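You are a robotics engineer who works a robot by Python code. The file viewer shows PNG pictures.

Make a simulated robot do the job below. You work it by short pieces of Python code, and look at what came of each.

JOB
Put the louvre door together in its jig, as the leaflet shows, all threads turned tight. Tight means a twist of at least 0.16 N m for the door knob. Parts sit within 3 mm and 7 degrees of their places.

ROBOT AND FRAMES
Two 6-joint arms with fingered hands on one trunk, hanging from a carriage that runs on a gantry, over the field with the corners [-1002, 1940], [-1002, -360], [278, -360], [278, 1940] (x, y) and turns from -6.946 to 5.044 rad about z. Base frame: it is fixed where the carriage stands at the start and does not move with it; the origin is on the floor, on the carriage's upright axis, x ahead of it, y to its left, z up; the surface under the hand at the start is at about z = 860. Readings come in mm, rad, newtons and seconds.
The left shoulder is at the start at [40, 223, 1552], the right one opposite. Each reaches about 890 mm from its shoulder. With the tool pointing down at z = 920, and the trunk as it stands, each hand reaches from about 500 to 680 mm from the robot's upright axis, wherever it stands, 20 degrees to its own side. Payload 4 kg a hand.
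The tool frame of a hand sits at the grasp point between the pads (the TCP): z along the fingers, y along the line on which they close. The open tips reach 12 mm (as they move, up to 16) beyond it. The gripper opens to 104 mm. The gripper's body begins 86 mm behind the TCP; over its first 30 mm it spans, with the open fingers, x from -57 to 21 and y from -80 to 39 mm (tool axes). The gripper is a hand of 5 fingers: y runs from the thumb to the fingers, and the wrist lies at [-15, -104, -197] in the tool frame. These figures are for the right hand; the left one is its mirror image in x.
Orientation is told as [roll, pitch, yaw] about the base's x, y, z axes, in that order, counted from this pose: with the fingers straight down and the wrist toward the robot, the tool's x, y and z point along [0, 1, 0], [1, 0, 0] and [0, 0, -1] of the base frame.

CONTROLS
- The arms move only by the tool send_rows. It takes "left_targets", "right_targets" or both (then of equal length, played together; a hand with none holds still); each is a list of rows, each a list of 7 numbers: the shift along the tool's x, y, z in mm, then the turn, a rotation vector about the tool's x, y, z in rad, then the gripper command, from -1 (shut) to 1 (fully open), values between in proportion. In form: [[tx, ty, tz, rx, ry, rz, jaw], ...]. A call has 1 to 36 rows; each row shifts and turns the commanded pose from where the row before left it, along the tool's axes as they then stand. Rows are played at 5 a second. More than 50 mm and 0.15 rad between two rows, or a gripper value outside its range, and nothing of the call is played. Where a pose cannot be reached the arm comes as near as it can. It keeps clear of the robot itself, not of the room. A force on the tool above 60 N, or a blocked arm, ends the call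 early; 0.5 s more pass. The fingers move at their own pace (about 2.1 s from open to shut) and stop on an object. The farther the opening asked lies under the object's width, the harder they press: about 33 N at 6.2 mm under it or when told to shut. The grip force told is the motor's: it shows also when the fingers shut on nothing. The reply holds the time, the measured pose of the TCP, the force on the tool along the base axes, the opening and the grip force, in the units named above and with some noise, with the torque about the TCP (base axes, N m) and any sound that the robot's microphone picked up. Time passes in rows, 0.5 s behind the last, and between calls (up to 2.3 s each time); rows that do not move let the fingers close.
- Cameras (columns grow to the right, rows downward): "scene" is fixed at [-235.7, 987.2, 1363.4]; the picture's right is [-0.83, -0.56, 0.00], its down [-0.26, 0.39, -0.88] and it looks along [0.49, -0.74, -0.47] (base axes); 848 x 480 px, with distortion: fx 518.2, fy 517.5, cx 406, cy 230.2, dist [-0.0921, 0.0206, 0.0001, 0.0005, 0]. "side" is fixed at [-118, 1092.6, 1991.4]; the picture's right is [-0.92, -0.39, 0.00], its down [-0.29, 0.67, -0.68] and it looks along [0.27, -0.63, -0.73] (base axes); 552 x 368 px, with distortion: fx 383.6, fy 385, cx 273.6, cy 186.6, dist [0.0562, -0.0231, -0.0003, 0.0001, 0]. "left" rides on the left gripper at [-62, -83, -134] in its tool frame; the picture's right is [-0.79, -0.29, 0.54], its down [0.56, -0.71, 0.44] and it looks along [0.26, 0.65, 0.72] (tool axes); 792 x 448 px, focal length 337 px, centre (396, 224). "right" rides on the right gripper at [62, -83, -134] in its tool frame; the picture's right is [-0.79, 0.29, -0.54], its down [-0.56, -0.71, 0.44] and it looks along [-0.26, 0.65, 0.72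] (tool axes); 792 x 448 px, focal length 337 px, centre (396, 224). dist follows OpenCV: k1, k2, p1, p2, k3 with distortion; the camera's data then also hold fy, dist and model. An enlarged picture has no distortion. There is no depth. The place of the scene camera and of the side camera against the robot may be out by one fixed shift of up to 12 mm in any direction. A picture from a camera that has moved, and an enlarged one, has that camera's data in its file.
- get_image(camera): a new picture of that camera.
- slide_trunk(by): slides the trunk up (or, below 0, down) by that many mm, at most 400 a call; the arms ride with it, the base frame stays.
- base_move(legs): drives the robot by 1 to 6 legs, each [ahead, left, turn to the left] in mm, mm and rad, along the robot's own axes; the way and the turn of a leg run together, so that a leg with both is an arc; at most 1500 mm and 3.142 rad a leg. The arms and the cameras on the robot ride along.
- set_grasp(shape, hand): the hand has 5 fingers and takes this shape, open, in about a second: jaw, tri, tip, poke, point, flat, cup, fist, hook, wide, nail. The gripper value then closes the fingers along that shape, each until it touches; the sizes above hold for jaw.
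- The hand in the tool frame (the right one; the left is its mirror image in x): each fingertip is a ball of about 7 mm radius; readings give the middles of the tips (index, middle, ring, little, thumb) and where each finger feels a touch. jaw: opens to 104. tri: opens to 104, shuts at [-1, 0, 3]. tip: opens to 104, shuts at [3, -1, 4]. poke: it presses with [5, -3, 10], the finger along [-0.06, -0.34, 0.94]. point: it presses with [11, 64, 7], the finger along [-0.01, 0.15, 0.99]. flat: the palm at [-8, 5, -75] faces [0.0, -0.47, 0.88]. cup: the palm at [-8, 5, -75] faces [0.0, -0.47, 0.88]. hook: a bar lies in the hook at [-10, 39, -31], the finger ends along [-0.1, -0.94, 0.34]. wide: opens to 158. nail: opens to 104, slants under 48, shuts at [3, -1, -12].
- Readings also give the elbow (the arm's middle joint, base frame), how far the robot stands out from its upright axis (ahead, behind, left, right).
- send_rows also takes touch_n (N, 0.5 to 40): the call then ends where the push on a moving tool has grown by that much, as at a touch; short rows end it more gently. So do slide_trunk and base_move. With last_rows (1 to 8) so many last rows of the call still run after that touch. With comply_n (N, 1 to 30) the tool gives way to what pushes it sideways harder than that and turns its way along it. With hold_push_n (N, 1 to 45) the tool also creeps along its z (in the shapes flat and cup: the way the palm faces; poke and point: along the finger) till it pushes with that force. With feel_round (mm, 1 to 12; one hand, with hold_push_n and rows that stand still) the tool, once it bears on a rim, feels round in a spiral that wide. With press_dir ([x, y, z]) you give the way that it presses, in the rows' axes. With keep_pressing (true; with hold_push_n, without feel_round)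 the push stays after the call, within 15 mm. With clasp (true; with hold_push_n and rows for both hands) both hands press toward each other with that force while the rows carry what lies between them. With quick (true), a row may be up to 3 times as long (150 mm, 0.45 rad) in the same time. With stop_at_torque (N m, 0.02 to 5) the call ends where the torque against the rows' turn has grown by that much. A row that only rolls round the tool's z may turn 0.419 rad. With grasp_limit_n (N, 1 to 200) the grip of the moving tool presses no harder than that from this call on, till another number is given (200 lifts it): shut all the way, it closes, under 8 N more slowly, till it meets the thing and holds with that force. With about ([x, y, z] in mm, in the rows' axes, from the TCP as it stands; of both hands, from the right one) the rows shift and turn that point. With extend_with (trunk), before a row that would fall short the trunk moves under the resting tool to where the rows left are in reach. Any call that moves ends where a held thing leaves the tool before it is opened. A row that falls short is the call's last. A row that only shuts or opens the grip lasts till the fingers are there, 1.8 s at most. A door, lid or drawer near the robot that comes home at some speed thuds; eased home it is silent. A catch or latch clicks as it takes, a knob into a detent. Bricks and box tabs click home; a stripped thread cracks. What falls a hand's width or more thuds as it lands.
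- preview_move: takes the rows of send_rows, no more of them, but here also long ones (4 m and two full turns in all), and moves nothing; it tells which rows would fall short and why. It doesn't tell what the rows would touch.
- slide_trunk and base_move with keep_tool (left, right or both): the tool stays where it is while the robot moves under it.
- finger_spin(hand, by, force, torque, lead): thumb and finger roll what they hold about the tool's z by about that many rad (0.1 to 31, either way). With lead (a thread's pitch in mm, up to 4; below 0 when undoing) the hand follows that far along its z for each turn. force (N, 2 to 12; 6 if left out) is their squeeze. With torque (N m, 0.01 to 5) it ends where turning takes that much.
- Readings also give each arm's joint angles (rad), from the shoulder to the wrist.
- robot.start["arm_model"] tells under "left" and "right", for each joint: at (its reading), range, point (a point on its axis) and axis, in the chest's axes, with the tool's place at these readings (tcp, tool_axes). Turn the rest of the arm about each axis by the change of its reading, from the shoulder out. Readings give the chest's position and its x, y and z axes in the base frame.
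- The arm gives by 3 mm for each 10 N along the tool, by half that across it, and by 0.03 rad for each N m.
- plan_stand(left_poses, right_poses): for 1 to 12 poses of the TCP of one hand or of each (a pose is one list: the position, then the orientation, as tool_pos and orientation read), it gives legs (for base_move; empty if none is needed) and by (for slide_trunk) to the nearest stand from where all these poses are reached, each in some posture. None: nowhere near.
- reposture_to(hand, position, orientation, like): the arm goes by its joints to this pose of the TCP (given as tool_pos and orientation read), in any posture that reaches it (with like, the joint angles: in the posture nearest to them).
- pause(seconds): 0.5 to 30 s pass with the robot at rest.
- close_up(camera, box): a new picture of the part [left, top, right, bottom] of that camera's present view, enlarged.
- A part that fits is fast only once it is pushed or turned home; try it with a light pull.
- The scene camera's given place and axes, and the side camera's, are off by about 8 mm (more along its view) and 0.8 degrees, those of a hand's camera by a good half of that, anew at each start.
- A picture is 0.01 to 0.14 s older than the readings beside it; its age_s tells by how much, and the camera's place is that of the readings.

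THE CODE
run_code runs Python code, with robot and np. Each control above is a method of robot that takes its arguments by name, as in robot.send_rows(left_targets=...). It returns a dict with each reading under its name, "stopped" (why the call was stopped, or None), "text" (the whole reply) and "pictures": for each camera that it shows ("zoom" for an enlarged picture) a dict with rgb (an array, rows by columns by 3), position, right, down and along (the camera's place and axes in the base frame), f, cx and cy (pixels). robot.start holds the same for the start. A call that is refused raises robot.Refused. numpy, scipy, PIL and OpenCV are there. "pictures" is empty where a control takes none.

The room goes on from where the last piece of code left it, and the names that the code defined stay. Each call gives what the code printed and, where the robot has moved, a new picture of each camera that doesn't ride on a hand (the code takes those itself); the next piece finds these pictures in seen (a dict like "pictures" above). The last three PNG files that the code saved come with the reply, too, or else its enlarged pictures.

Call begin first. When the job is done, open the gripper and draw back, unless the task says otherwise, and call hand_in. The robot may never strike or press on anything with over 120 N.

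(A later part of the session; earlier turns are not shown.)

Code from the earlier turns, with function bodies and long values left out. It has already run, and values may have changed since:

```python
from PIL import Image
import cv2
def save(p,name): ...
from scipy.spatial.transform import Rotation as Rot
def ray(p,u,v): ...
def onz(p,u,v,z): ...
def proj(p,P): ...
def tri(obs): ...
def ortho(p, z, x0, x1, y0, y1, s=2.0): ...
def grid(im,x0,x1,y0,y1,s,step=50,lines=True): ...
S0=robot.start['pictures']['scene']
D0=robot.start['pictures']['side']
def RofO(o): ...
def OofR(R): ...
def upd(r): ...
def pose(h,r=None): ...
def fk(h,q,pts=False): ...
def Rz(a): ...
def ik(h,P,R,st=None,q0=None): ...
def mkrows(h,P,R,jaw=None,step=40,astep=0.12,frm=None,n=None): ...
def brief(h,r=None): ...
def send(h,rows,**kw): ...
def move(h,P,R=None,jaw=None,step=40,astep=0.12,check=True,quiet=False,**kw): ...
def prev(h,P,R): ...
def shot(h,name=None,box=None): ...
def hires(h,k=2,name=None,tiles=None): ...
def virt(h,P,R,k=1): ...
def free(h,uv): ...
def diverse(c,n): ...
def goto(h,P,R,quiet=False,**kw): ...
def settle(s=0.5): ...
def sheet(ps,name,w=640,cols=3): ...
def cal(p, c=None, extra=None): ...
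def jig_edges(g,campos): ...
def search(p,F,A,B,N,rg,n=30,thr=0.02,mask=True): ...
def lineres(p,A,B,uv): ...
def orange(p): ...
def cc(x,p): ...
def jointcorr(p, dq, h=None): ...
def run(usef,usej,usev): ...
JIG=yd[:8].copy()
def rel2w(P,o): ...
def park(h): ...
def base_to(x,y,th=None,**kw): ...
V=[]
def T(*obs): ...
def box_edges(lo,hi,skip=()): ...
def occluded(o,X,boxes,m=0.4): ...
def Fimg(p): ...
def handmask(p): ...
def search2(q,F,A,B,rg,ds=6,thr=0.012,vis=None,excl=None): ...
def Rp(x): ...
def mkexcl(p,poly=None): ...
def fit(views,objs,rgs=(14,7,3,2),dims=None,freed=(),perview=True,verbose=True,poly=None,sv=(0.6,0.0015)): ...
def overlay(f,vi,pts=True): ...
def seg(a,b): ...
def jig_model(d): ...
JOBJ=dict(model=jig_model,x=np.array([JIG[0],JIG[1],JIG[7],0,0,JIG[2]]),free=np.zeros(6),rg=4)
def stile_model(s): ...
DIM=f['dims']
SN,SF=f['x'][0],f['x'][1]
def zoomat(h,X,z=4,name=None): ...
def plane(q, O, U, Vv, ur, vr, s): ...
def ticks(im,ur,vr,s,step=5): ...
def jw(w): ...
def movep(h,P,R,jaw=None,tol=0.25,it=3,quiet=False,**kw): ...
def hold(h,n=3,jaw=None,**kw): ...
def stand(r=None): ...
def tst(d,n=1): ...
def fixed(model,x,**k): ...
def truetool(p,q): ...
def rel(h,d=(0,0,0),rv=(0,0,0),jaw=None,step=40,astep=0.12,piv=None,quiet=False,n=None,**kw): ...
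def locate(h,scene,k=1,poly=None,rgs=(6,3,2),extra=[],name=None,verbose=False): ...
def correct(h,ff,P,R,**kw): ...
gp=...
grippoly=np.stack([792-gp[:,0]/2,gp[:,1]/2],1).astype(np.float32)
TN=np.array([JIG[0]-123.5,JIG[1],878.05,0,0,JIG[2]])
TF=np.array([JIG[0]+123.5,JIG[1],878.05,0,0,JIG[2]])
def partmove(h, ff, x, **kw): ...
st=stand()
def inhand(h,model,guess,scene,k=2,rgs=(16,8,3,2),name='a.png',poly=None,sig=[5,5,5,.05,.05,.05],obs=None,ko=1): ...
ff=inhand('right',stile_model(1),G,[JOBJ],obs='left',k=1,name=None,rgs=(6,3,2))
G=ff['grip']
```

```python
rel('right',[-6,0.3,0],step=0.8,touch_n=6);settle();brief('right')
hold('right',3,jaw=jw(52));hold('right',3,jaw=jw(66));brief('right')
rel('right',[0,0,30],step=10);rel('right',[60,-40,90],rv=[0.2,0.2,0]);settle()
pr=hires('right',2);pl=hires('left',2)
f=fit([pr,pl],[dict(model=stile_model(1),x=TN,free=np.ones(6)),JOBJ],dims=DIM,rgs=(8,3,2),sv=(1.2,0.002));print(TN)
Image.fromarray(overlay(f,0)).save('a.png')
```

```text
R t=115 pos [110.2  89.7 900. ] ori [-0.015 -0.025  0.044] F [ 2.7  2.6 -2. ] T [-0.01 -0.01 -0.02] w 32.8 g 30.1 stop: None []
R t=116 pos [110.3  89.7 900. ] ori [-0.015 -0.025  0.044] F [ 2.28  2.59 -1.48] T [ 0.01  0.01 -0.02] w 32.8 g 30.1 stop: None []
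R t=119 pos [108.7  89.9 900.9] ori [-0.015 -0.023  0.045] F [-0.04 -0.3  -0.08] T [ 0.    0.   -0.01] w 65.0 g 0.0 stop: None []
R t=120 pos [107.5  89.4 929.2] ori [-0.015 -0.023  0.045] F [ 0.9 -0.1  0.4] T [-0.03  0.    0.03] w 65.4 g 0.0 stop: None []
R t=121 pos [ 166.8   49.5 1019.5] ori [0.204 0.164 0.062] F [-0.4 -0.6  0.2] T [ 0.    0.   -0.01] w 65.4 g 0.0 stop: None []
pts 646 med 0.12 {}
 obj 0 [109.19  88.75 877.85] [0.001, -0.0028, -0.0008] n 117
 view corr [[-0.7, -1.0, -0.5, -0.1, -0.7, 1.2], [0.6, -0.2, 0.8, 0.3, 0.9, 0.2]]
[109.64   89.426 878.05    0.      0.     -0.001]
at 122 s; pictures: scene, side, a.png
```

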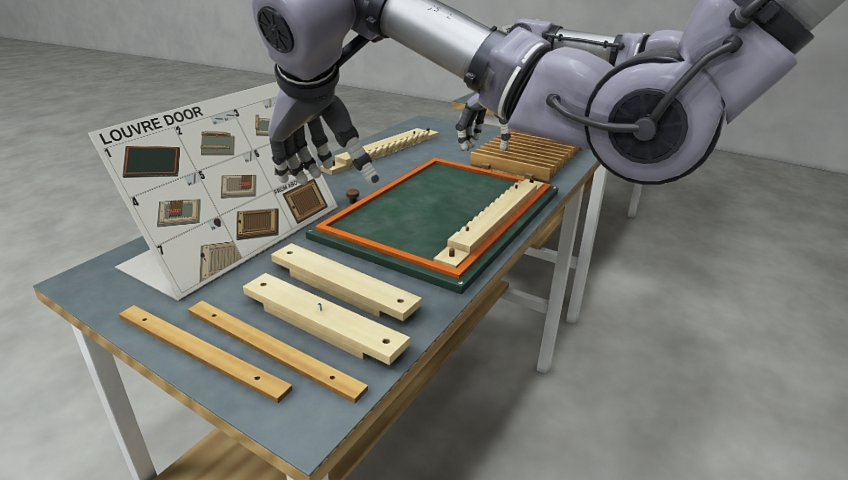

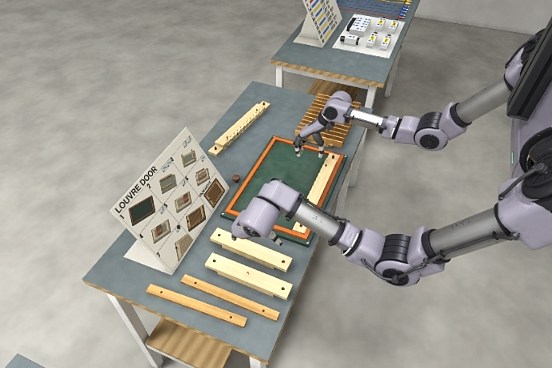

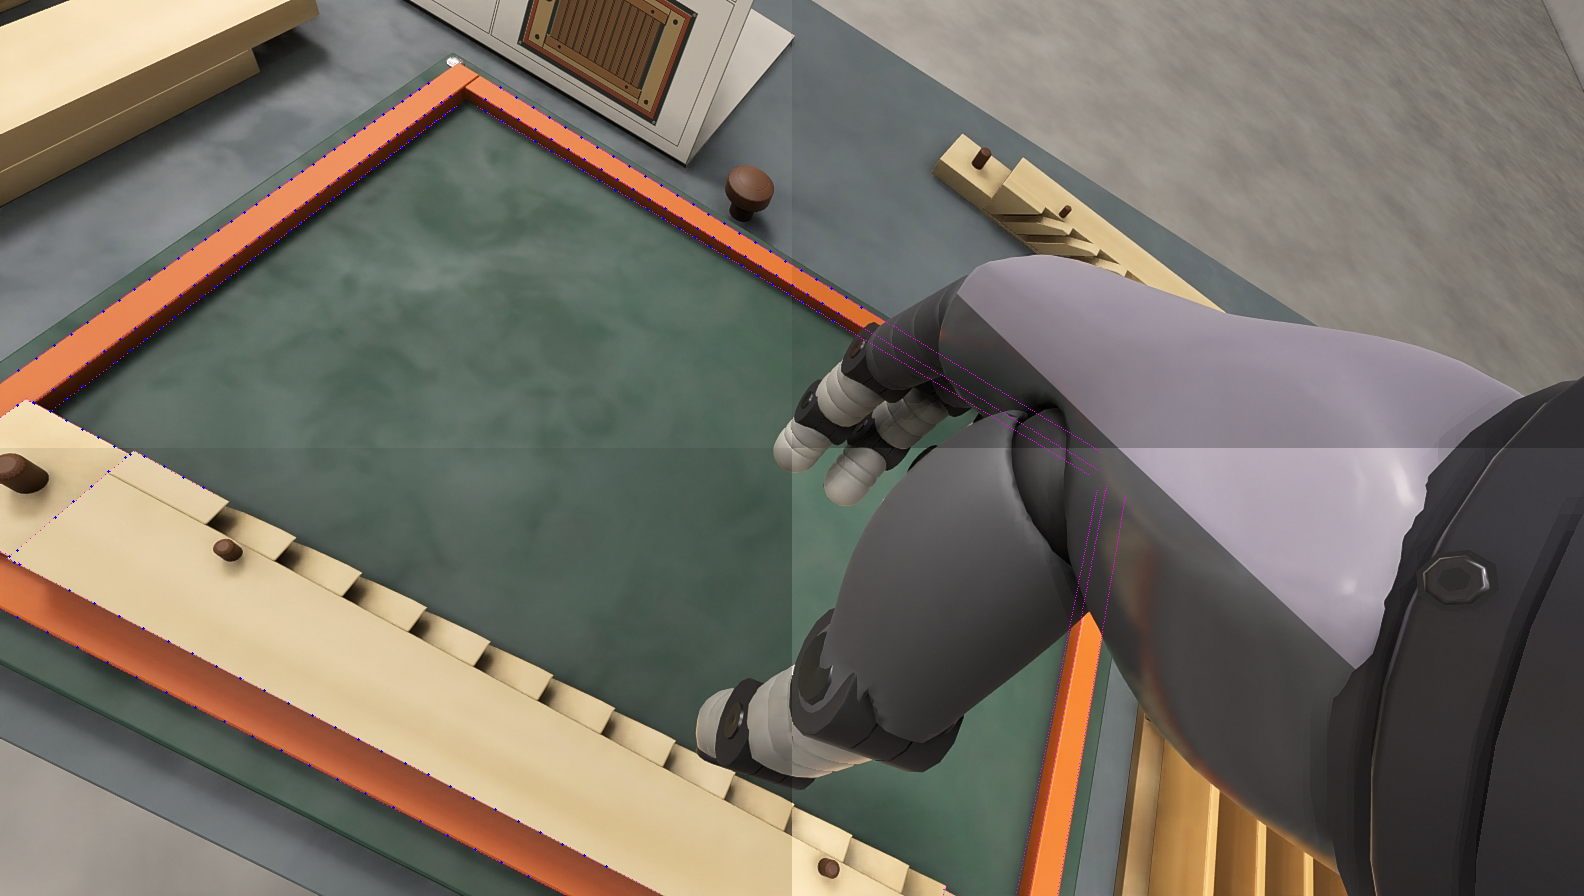

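```python
XN=f['x'][0].copy();XN[2]=878.05;XN[3:5]=0
park('left');P,R=rel2w([540,-250,-550],[0,0,SF[5]]);goto('right',P,R)
base_to(30,80,0)
Pg=SF[:3]+Rp(SF)@[0,-1,21.5]
goto('right',Pg+[0,0,50],[0,0,SF[5]],jaw=jw(68))
sc=[fixed(stile_model(-1),SF),JOBJ]
ff=locate('right',sc,name='a.png')
```

```text
L t=124 pos [  95.2  657.  1320.7] ori [ 0.002 -0.303 -0.005] F [-0.8  0.2 -0.2] T [-0.02  0.03  0.03] w 103.6 g 0.1 stop: None []
R t=125 pos [ 115.8   76.4 1002.9] ori [-0.005  0.003 -0.152] F [1.  0.1 0.2] T [0.01 0.01 0.01] w 65.4 g 0.1 stop: None []
stand [  29.      78.8   1551.9     -0.002] None
R t=129 pos [ 570.2 -170.3  931.8] ori [ 0.    -0.002 -0.152] F [0.2 0.4 0.5] T [-0.01  0.    0.01] w 67.5 g 0.1 stop: None []
seen tool [ 569.98 -169.68  932.22] [0.003, -0.0018, -0.1543] n 41
at 129 s; pictures: scene, side, a.png
```

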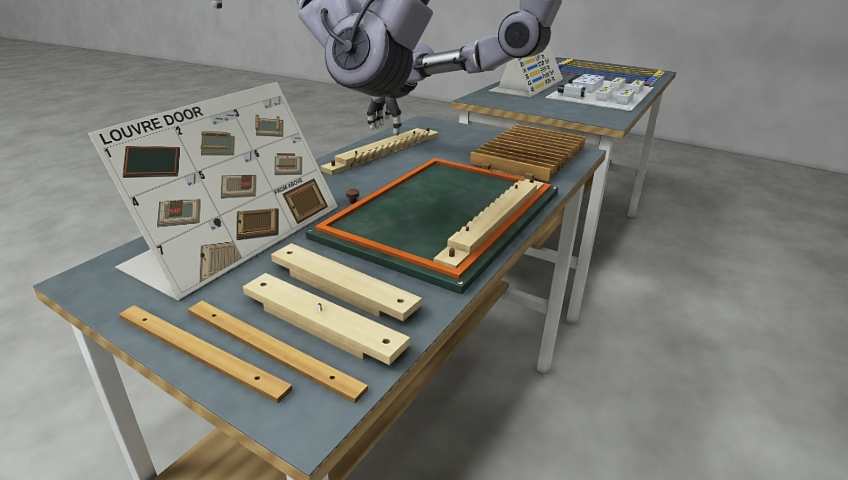

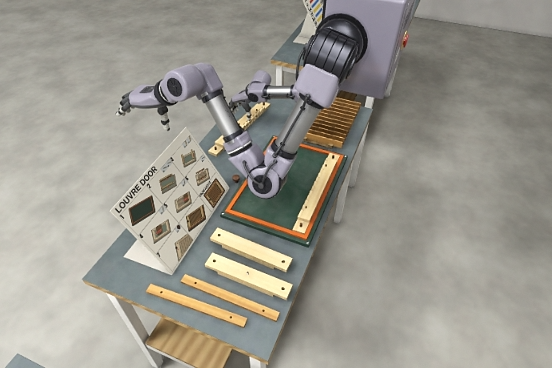

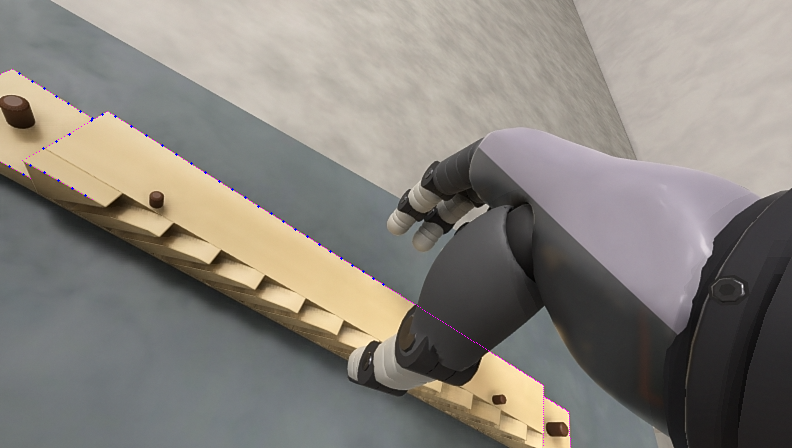

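```python
def stile_model(s,inner=True,tips=True):
    def m(d):
        L,W,H,h,l,g=d['L']/2,d['W']/2,d['H'],d['h'],d['l']/2,d['g'];E=[]
        for e in(1,-1):
            E+=[seg([-W,e*L,h],[W,e*L,h]),seg([-W,e*L,0],[W,e*L,0]),seg([-W,e*l,H],[W,e*l,H])]
            for t in(1,-1): E+=[seg([t*W,e*l,h],[t*W,e*L,h]),seg([t*W,e*L,0],[t*W,e*L,h])]
        E+=[seg([-s*W,-l,H],[-s*W,l,H]),seg([-s*W,-L,0],[-s*W,L,0]),seg([s*W,l-34,H],[s*W,l,H])]
        if inner: E+=[seg([s*W,-L,0],[s*W,L,0])]
        if tips: E+=[seg([s*(W-g),d['tip']-26*k,H],[s*W,d['tip']-26*k,H]) for k in range(12)]
        return E,[([-W,-L,0],[W,L,h]),([-W,-l,0],[W,l,H])]
    return m
DIM['tip']=133.7
f=fit(V,[dict(model=stile_model(1),x=SN,free=np.zeros(6)),dict(model=stile_model(-1),x=SF,free=np.zeros(6)),JOBJ],dims=DIM,freed=['tip'],rgs=(3,2));DIM=f['dims']
correct('right',ff,Pg,[0,0,SF[5]],touch_n=6)
sc=[fixed(stile_model(-1),SF),JOBJ];ff=locate('right',sc)
r=hold('right',8,jaw=-1,grasp_limit_n=33);brief('right');print(r['right_touch'])
Pt,Rt=ff['tool'];G=(Rt.T@(SF[:3]-Pt),Rt.T@Rp(SF))
rel('right',[0,0,15],step=5);rel('right',[0,0,65],step=20);rel('right',rv=[0,0,0.151])
ff=inhand('right',stile_model(-1),G,[JOBJ],k=1);G=ff['grip']
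```

```text
pts 948 med 0.14 {'tip': 133.83}
 view corr [[-0.3, -0.4, 0.5, 0.1, -0.3, -0.9], [-0.0, 0.1, -1.1, -0.5, -0.3, 0.3], [0.4, -0.0, -1.2, 1.4, 1.6, 0.8], [-0.1, 0.1, -0.2, 0.0, 0.6, 0.8]]
R t=132 pos [ 571.1 -170.3  879.7] ori [ 0.    -0.002 -0.152] F [ 0.4  0.  -0.6] T [0.01 0.02 0.01] w 67.5 g 0.2 stop: None []
seen tool [ 571.74 -169.23  880.75] [0.0025, -0.0024, -0.1544] n 55
R t=135 pos [ 571.  -170.4  879.7] ori [ 0.001  0.002 -0.147] F [-0.09  0.06  0.21] T [-0.01  0.02  0.12] w 33.2 g 33.6 stop: None []
[[8.6, 22.1, 3.7], [-9.9, 22.1, 3.6], [-28.0, 20.7, -0.2], [-48.5, 21.5, -8.2], [0.6, -23.0, 3.4]]
R t=136 pos [ 572.1 -171.4  897.2] ori [ 0.001  0.    -0.149] F [-0.1  0.8 -3.5] T [ 0.03 -0.02  0.  ] w 33.2 g 32.7 stop: None []
R t=137 pos [ 569.4 -170.7  959.9] ori [ 0.    -0.001 -0.15 ] F [-0.4 -1.  -2.3] T [-0.01  0.02  0.02] w 32.3 g 32.8 stop: None []
R t=138 pos [ 571.8 -170.7  960.5] ori [-0.001  0.002  0.002] F [ 0.4 -0.4 -3.1] T [ 0.03  0.01 -0.01] w 32.3 g 32.9 stop: None []
part [ 569.07 -170.65  939.17] [0.0234, 0.0006, -0.0006] n [75, 0] in tool [-0.29 -0.92 21.17] tool [ 570.  -170.3  960.3] [-0.001, 0.0005, 0.0031]
at 138 s; pictures: scene, side, a.png
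```

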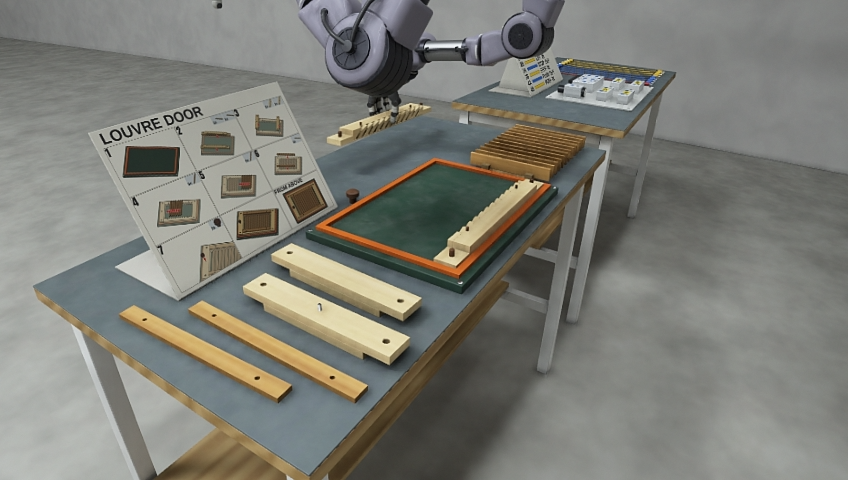

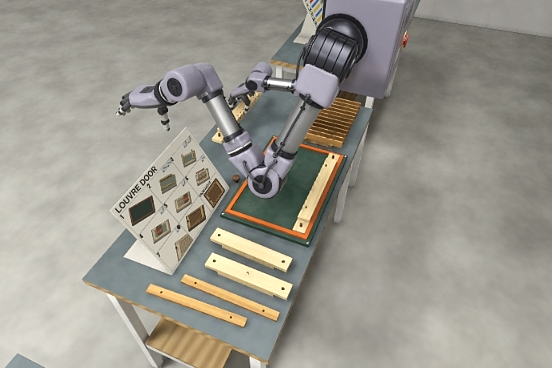

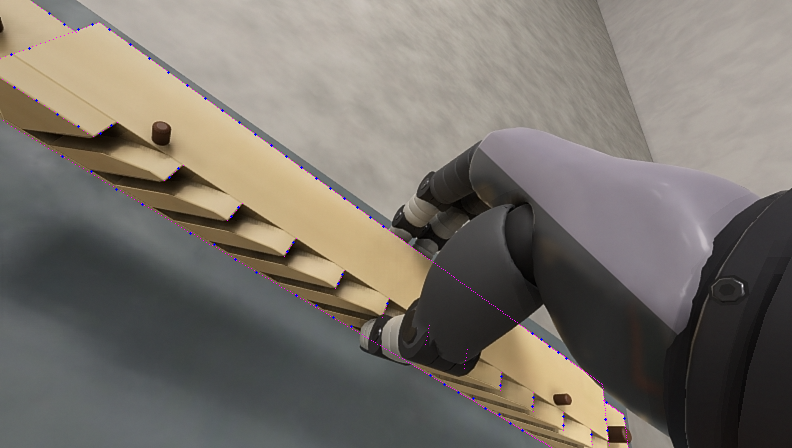

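```python
st=stand();r=upd(robot.base_move(legs=[[float(TF[0]-4-569.1),0,0],[0,float(TF[1]+3+170.6),0]]));print(stand());brief('right')
goto('left',[330,520,1130],[-0.35,0.25,-0.3]);settle()
sc=[fixed(stile_model(1),XN),JOBJ]
ff=inhand('right',stile_model(-1),G,sc,k=1,obs='left',name=None);G=ff['grip']
partmove('right',ff,TF+[-4,3,20,0.03,0,0],step=15)
ff=inhand('right',stile_model(-1),G,sc,k=2,obs='left',ko=2);G=ff['grip'];Image.fromarray(overlay(ff,1)).save('b.png')
```

```text
[-184.7    341.9   1552.2     -0.001]
R t=142 pos [356.1  91.1 959.7] ori [-0.001  0.002  0.004] F [-0.3 -0.2 -3. ] T [ 0.04  0.02 -0.01] w 32.3 g 32.6 stop: None []
L t=144 pos [ 330.5  521.9 1129.8] ori [-0.35   0.246 -0.306] F [-0.3  0.1  0.1] T [-0.01  0.03  0.  ] w 103.6 g 0.1 stop: None []
part [355.93  93.18 939.99] [0.0046, 0.001, -0.0091] n [187, 33, 126] in tool [-0.42 -1.01 21.15] tool [357.   93.6 961.1] [0.0012, 0.0019, 0.0036]
R t=145 pos [352.8  89.3 918.1] ori [0.017 0.    0.015] F [ 0.3  1.5 -2.6] T [0.   0.01 0.03] w 32.6 g 33.2 stop: None []
part [352.69  91.93 897.72] [0.0436, 0.0002, -0.0029] n [197, 35, 150] in tool [-0.04 -1.07 21.15] tool [353.8  91.6 918.9] [0.0185, 0.0002, 0.0117]
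at 145 s; pictures: scene, side, a.png, b.png
```

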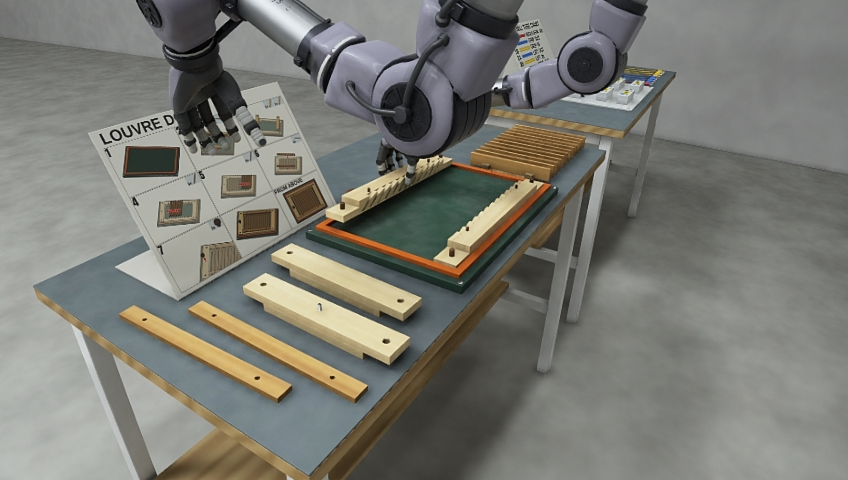

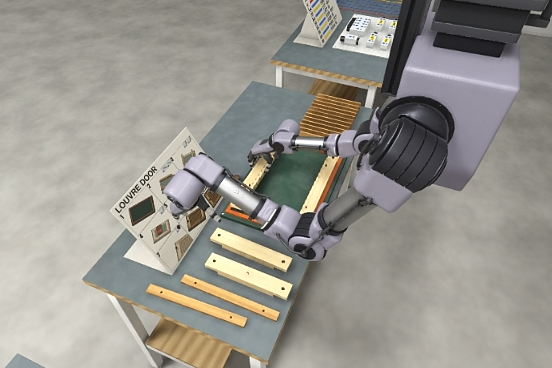

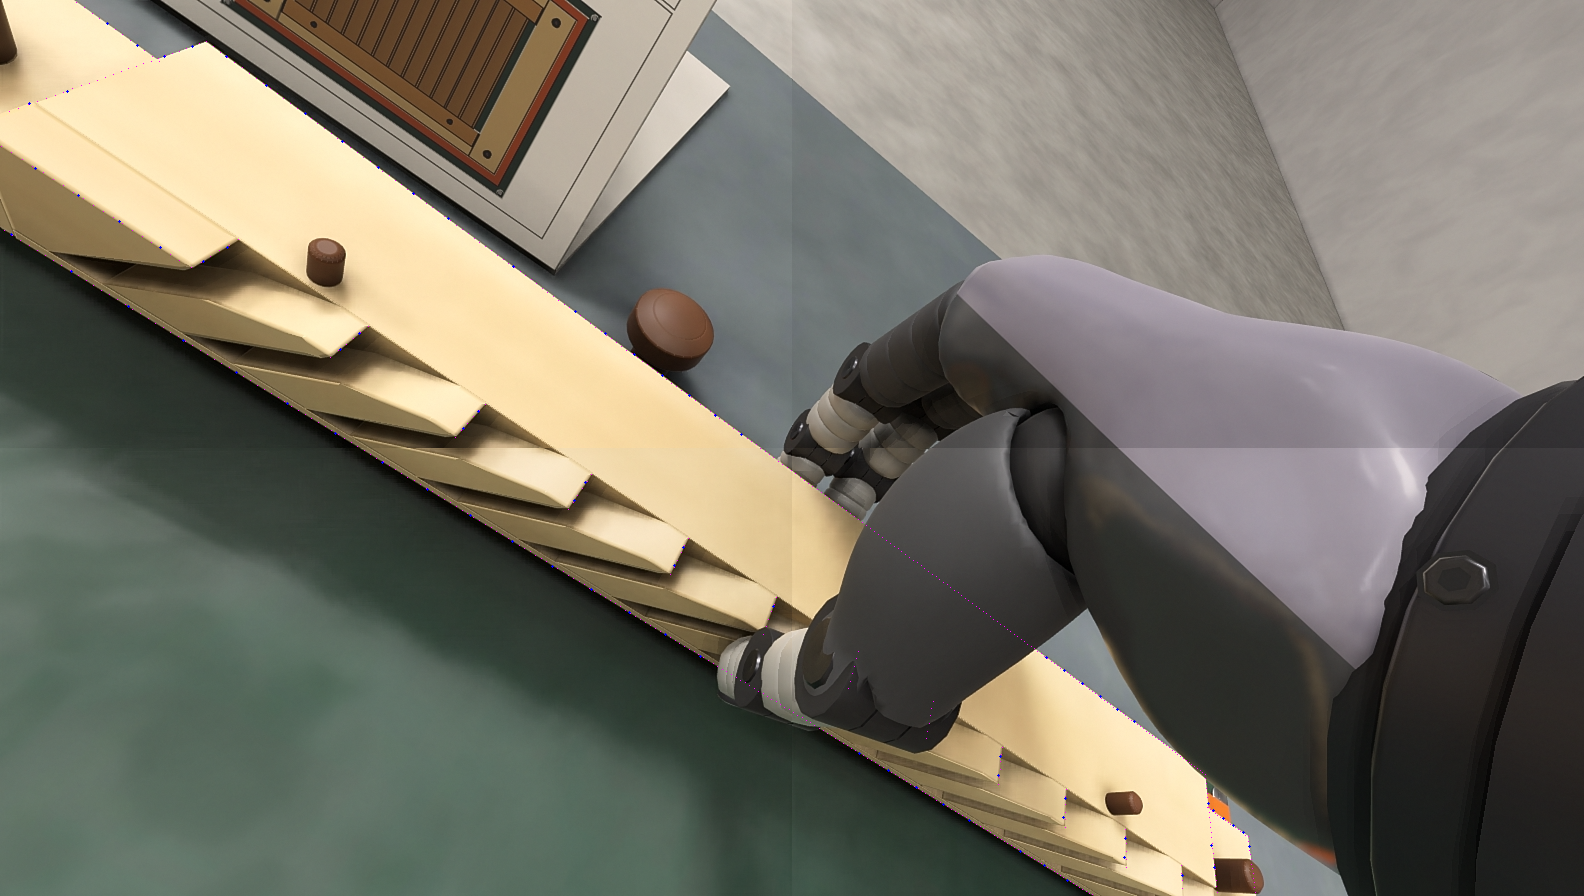

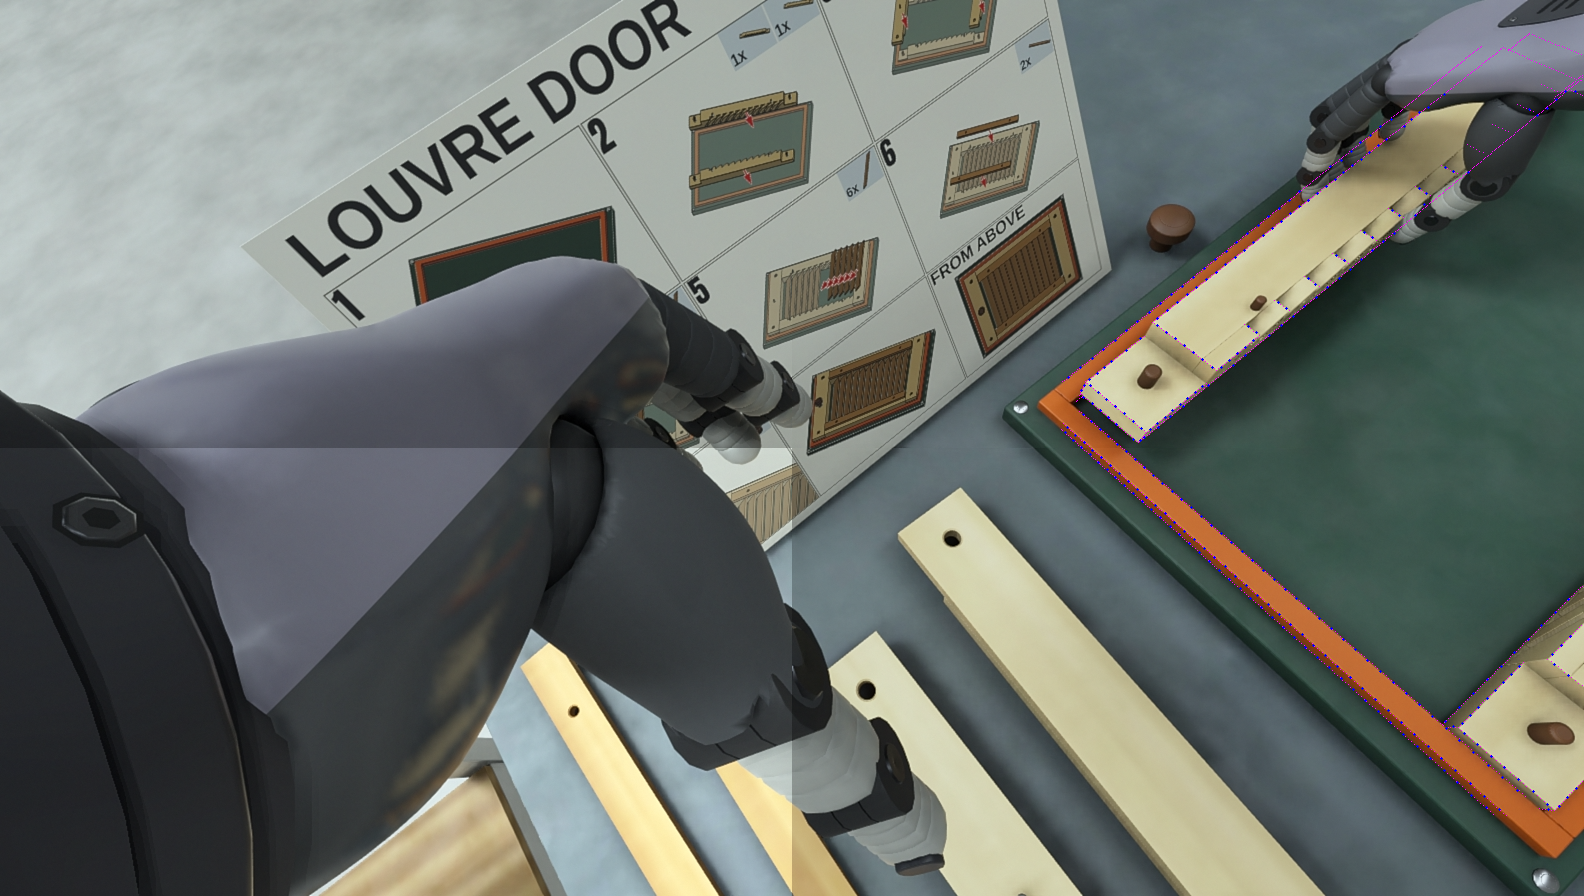

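```python
partmove('right',ff,TF+[-4,3,9.5,0.03,0,0],touch_n=3)
r=rel('right',[0,-6,0],step=0.7,touch_n=2.5)
ff=inhand('right',stile_model(-1),G,sc,k=2,obs='left',ko=2,name=None,rgs=(6,3,2));G=ff['grip']
if r['stopped'] and abs(ff['x'][0][1]-TF[1])<1.5:
    partmove('right',ff,TF+[-4,-0.6,-0.5,0,0,0],touch_n=5,step=1.5);settle();brief('right')
    ff=inhand('right',stile_model(-1),G,sc,k=2,obs='left',ko=2,name=None,rgs=(6,3,2));G=ff['grip']
```

```text
R t=146 pos [353.   91.  908.5] ori [0.006 0.002 0.014] F [ 0.8  0.9 -3.7] T [ 0.   -0.01  0.02] w 32.4 g 32.8 stop: None []
R t=148 pos [353.   86.7 907.4] ori [0.006 0.004 0.017] F [ 0.6  2.9 -2.6] T [ 0.01 -0.01  0.04] w 32.5 g 32.8 stop: stopped in row 9 (right hand): the force on the tool changed by as much as was asked; the commanded pose now lies on the row's line, as far along as the tool got []
part [352.66  89.5  887.79] [0.0322, 0.0052, -0.006] n [192, 35, 144] in tool [ 0.65 -1.27 20.8 ] tool [354.   88.7 908.6] [0.0066, 0.0024, 0.011]
R t=150 pos [354.9  88.2 898.9] ori [-0.016 -0.004  0.022] F [-1.1  2.8  0.4] T [-0.11 -0.05  0.02] w 32.1 g 33.4 stop: None []
R t=151 pos [355.2  88.2 898.8] ori [-0.02  -0.005  0.021] F [-1.34  3.01  0.78] T [-0.04 -0.01  0.  ] w 32.1 g 33.0 stop: None []
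part [354.16  87.65 877.19] [-0.0035, -0.0004, -0.0059] n [192, 33, 179] in tool [ 0.28 -1.34 21.33] tool [355.3  87.9 898.5] [-0.0237, -0.0081, 0.0194]
at 151 s; pictures: scene, side, 427_zoom.png, 428_zoom.png, 429_zoom.png
```

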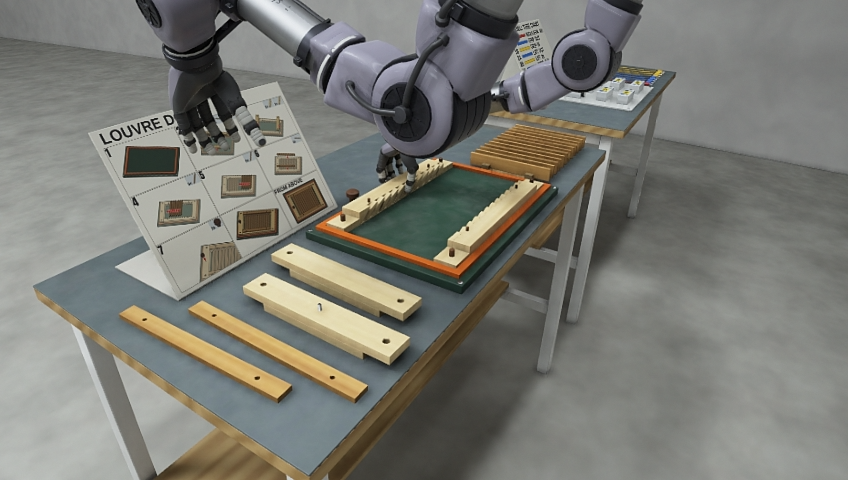

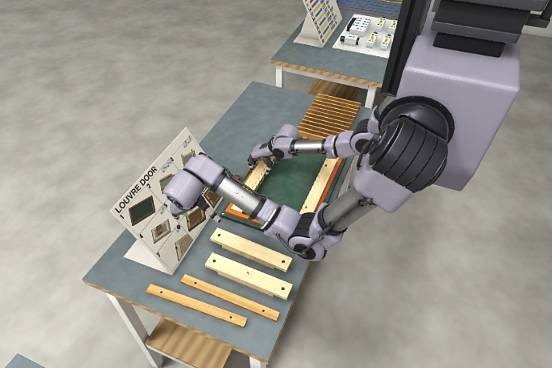

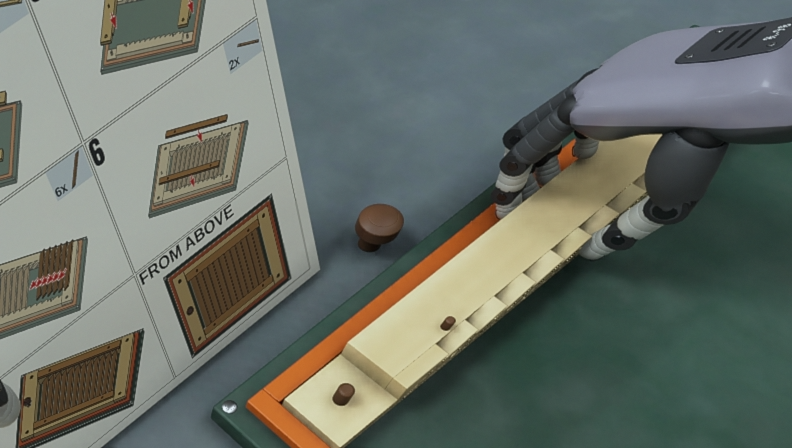

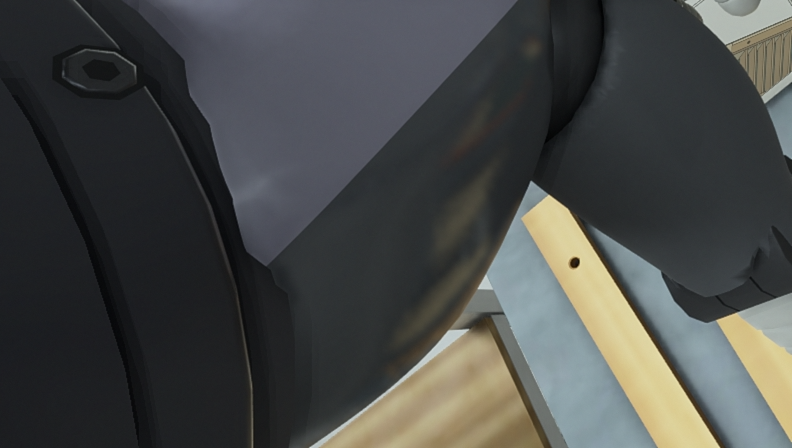

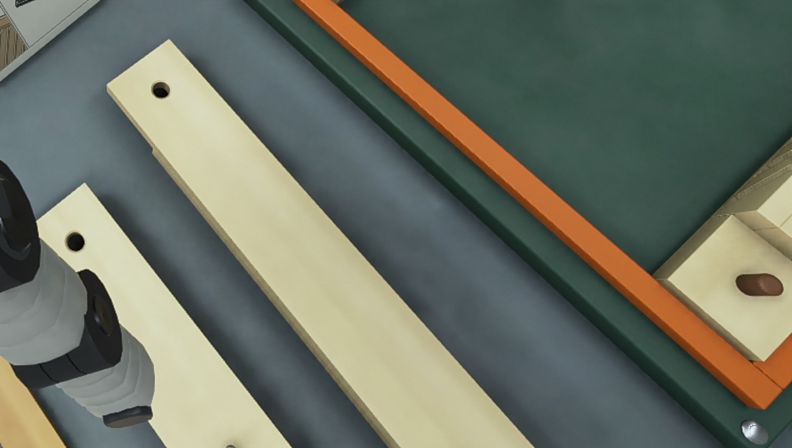

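```python
rel('right',[6,0.3,0],rv=[0,0,0.004],step=0.8,touch_n=5);settle();brief('right')
hold('right',3,jaw=jw(52));hold('right',3,jaw=jw(66))
rel('right',[0,0,30],step=10);rel('right',[-10,-40,110],rv=[0.25,0.45,0]);settle()
pr=hires('right',2);pl=hires('left',2)
f=fit([pr,pl],[dict(model=stile_model(-1),x=TF,free=[1,1,0,0,0,1]),dict(model=stile_model(1),x=XN,free=[1,1,0,0,0,1]),JOBJ],dims=DIM,rgs=(8,3,2),sv=(1.2,0.002));print(TF)
Image.fromarray(overlay(f,0)).save('a.png')
```

```text
R t=153 pos [357.7  87.9 899.8] ori [-0.02  -0.006  0.019] F [-3.   3.   1.2] T [-0.01 -0.02 -0.02] w 32.0 g 32.8 stop: stopped in row 8 (right hand): the force on the tool changed by as much as was asked; the commanded pose now lies on the row's line, as far along as the tool got []
R t=154 pos [357.7  87.9 899.8] ori [-0.02  -0.006  0.019] F [-2.75  2.41  0.31] T [-0.04  0.02  0.  ] w 32.0 g 33.2 stop: None []
R t=158 pos [359.3  86.8 927.1] ori [-0.02  -0.006  0.019] F [ 0.4 -0.7 -0.9] T [-0.03  0.03  0.  ] w 64.4 g 0.0 stop: None []
R t=160 pos [ 350.2   47.8 1037.9] ori [0.254 0.438 0.085] F [ 0.2  0.6 -0.3] T [0.03 0.   0.04] w 64.5 g 0.1 stop: None []
pts 543 med 0.13 {}
 obj 0 [357.32  88.53 878.05] [0.0, 0.0, -0.0008] n 260
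 obj 1 [109.86  88.77 878.05] [0.0, 0.0, 0.0012] n 39
 view corr [[-0.3, -0.6, -0.0, -0.5, 0.5, 0.3], [1.5, -0.4, 0.9, 0.7, 1.1, 0.8]]
[356.64   89.426 878.05    0.      0.     -0.001]
at 160 s; pictures: scene, side, a.png
```

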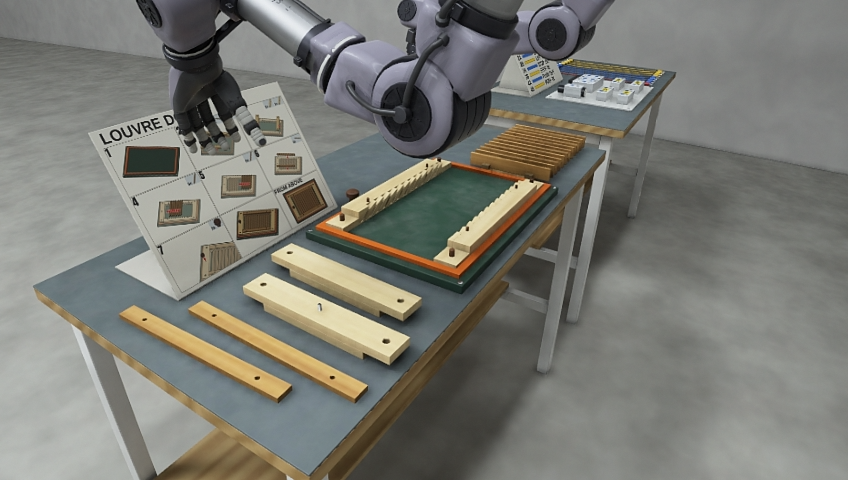

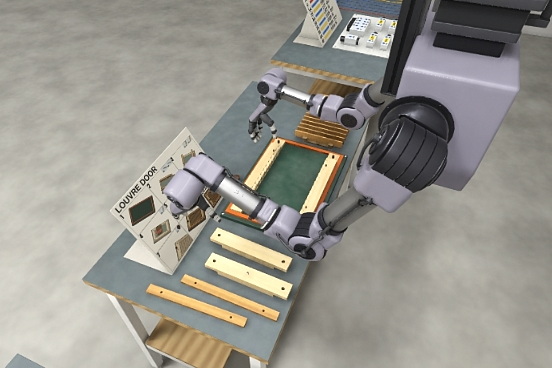

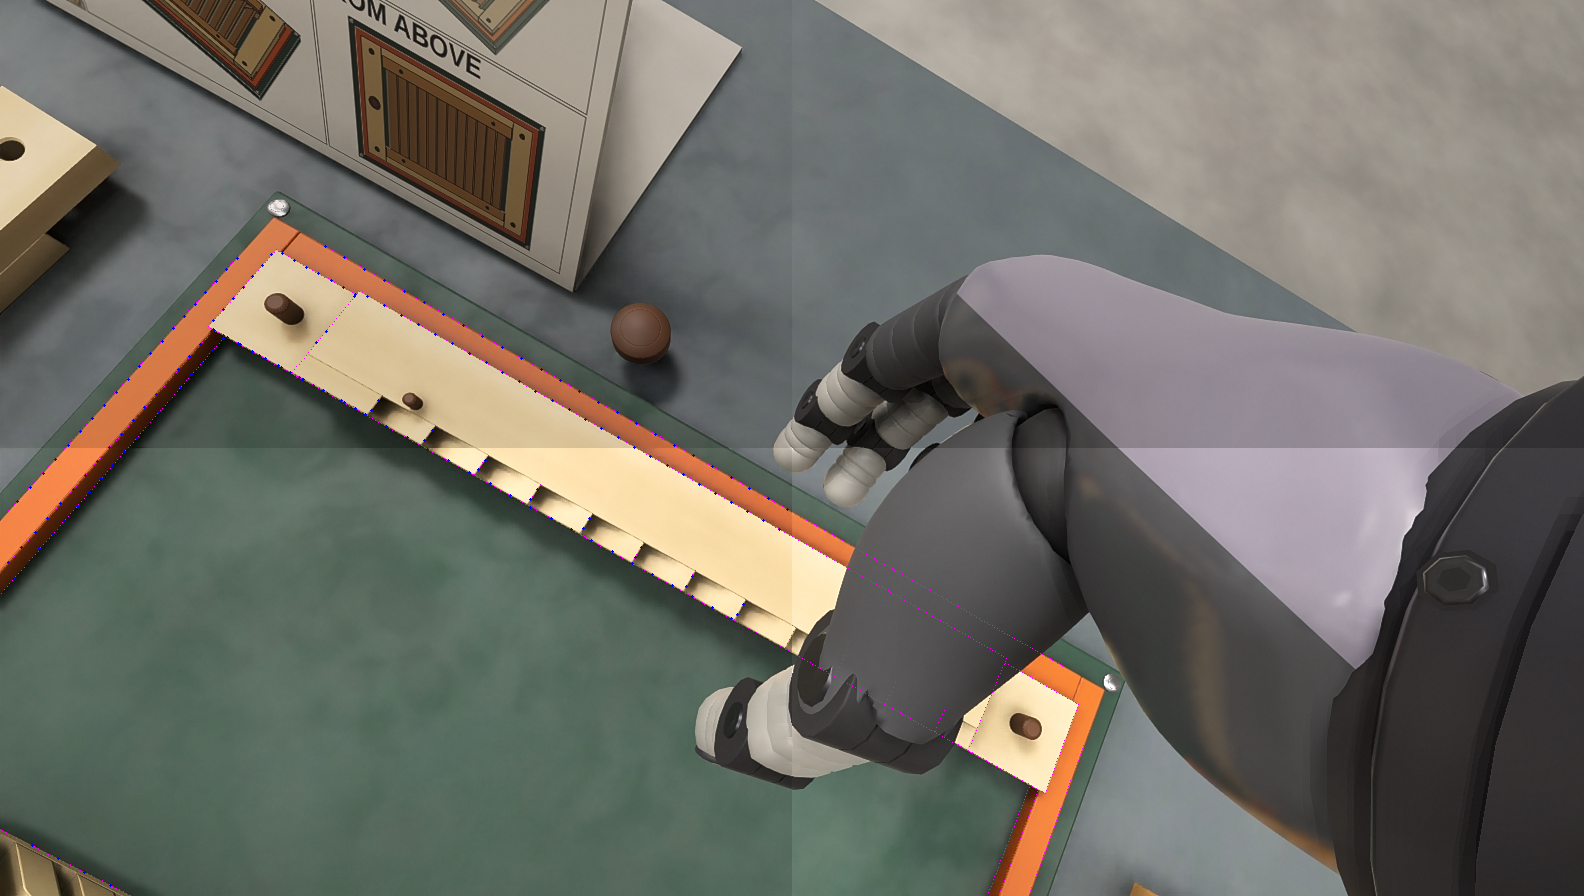

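```python
XF=f['x'][0].copy();XF[1]=88.6
park('right');park('left')
base_to(-500,300,1.2)
pr=shot('right');pl=shot('left');ims=[]
for p in(pl,pr):
    im=p['rgb'].copy()
    for C in(S0['position'],D0['position'],[-235.7,987.2,0],[-235.7,987.2,700]):
        if (np.array(C)-p['position'])@p['along']>0:
            u,v=proj(p,C)[0];cv2.circle(im,(int(u),int(v)),10,(255,0,0),1);print(u,v)
    ims.append(im)
sheet(ims,'a.png',792,2)
```

```text
R t=163 pos [ 334.9   10.4 1322.6] ori [ 0.001 -0.305 -0.002] F [-0.8 -0.1 -0.2] T [-0.01  0.03  0.  ] w 64.5 g 0.1 stop: None []
L t=164 pos [ 336.6  671.6 1323.8] ori [-0.001 -0.306 -0.001] F [-0.2  1.   0.1] T [-0.03  0.01  0.  ] w 103.6 g 0.0 stop: None []
stand [-499.8    298.9   1552.       1.192] None
674.2807991586908 -170.8673985860359
-940.2846765052839 -7502.9458074351905
772.4821768559236 432.2023926763615
750.905022124492 299.6937608724353
83.70576399018432 -203.4733408022973
1624.3979995213604 -3663.108783572023
8.88511939752567 429.7945644484431
25.030156743749842 293.145995913636
at 169 s; pictures: scene, side, a.png
```

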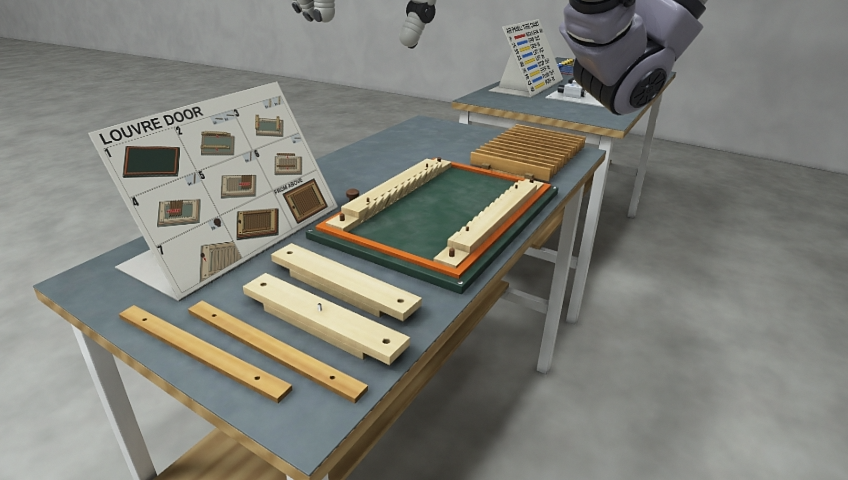

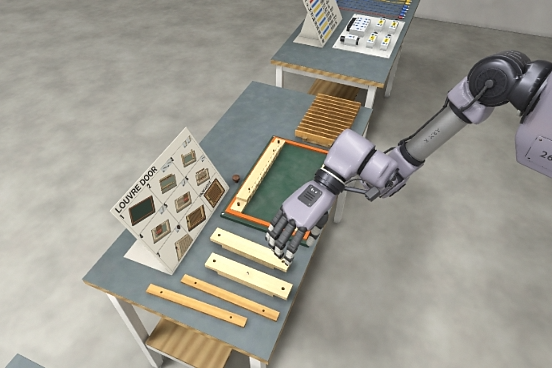

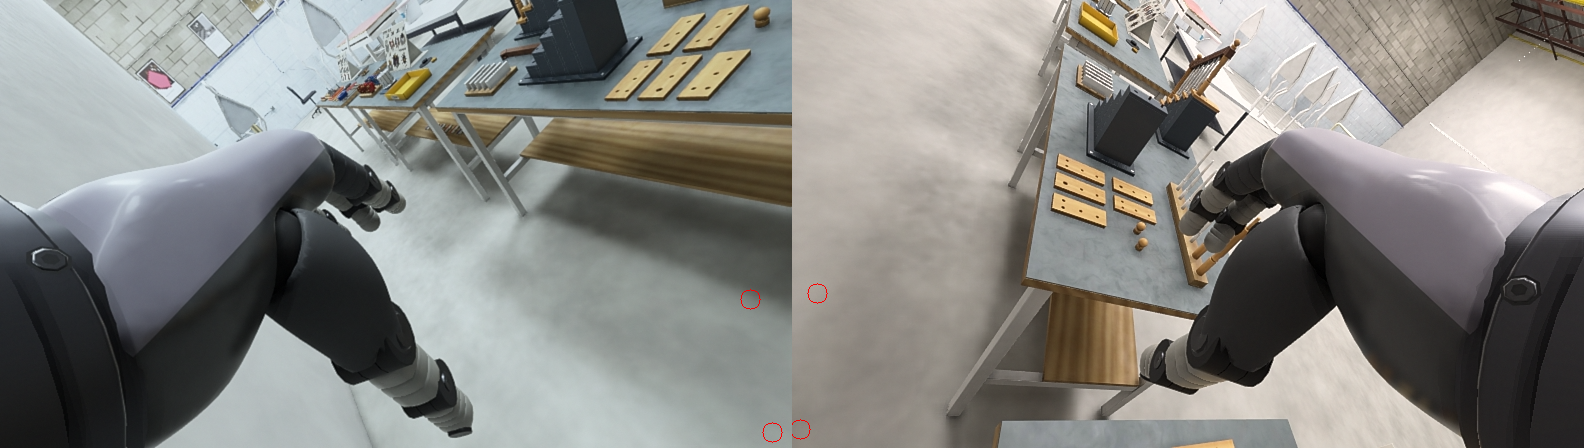

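```python
P,R=rel2w([560,-330,-150],[0,-1.1,0]);goto('right',P,R)
p=shot('right');im=p['rgb'].copy()
for C in(S0['position'],D0['position']):
    if (np.array(C)-p['position'])@p['along']>0:
        u,v=proj(p,C)[0];cv2.circle(im,(int(u),int(v)),25,(255,0,0),1);print(u,v)
Image.fromarray(im).save('a.png');park('right')
print(onz(cal(pr),1024-792,280,860),onz(cal(pr),1085-792,150,860))
def scan(h,poses,ths,xs,ys,zs=(1552,),top=6,q0=None):
    out=[];q0=[0.3,0.2,0,1.1,0,-0.8,0] if q0 is None else q0
    for z in zs:
      for th in ths:
        for x in xs:
            for y in ys:
                ms=[];qs=[]
                for P,o in poses:
                    q,e,m=ik(h,P,RofO(o),[x,y,z,th],q0)
                    if e>0.5: break
                    ms.append(min(m,q[1]+0.15,(q[3]-0.3),abs(q[5])-0.2));qs.append(q)
                else: out.append((round(min(ms),2),x,y,z,round(th,2),qs[0].round(2)))
    out.sort(key=lambda a:-a[0]);return out[:top]
for th in(0,-0.5,-0.9,-1.2,-1.57):
    c=[]
    for a in(450,520,590):
        for b in(100,250,400):
            stt=np.array([233,284,0])-Rz(th)@[a,b,0]
            c+=[(s[0],a,b,s[1].round(),s[2].round(),s[5]) for s in scan('left',[([233,284,900],[0,0,-np.pi/2]),([233,284,980],[0,0,-np.pi/2])],[th],[stt[0]],[stt[1]])]
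    c.sort(key=lambda a:-a[0]);print(th,c[:2])
```

```text
R t=171 pos [  13.8  696.9 1401.8] ori [-0.008 -1.1    1.2  ] F [ 0.2 -0.6  0.1] T [ 0.03 -0.01 -0.02] w 64.5 g 0.0 stop: None []
-104.49460125762914 61.91170406080465
379.3264942279794 -136.09181109238284
R t=173 pos [   0.5  658.4 1323.3] ori [ 0.001 -0.302  1.188] F [ 0.3 -0.1  0.5] T [0.05 0.01 0.  ] w 64.5 g 0.0 stop: None []
[ 36.827 979.664 860.   ] [ 152.295 1506.961  860.   ]
0 [(np.float64(0.3), 450, 250, np.float64(-217.0), np.float64(34.0), array([ 0.37,  0.15,  0.  ,  0.92,  0.8 , -1.41, -1.81])), (np.float64(-0.01), 450, 100, np.float64(-217.0), np.float64(184.0), array([ 0.33, -0.13,  0.  ,  0.99,  0.54, -1.33, -1.66]))]
-0.5 [(np.float64(0.51), 450, 400, np.float64(-354.0), np.float64(149.0), array([ 0.35,  0.42,  0.  ,  0.81,  1.11, -1.18, -1.63])), (np.float64(0.31), 450, 250, np.float64(-282.0), np.float64(280.0), array([ 0.17,  0.16,  0.  ,  1.21,  0.8 , -1.15, -1.33]))]
-0.9 [(np.float64(0.56), 450, 400, np.float64(-360.0), np.float64(388.0), array([ 0.15,  0.41,  0.  ,  1.1 ,  1.03, -0.93, -1.14])), (np.float64(0.3), 520, 400, np.float64(-404.0), np.float64(443.0), array([ 0.51,  0.35,  0.  ,  0.6 ,  1.04, -0.9 , -1.36]))]
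-1.2 [(np.float64(0.52), 450, 400, np.float64(-303.0), np.float64(558.0), array([ 0.05,  0.37,  0.  ,  1.22,  0.82, -0.76, -0.73])), (np.float64(0.47), 520, 400, np.float64(-328.0), np.float64(624.0), array([ 0.33,  0.32,  0.  ,  0.88,  0.83, -0.75, -0.87]))]
-1.57 [(np.float64(0.43), 450, 400, np.float64(-167.0), np.float64(734.0), array([-0.01,  0.28,  0.  ,  1.27,  0.39, -0.63, -0.14])), (np.float64(0.4), 520, 400, np.float64(-167.0), np.float64(804.0), array([ 0.24,  0.25,  0.  ,  0.98,  0.41, -0.6 , -0.24]))]
at 173 s; pictures: scene, side, a.png
```

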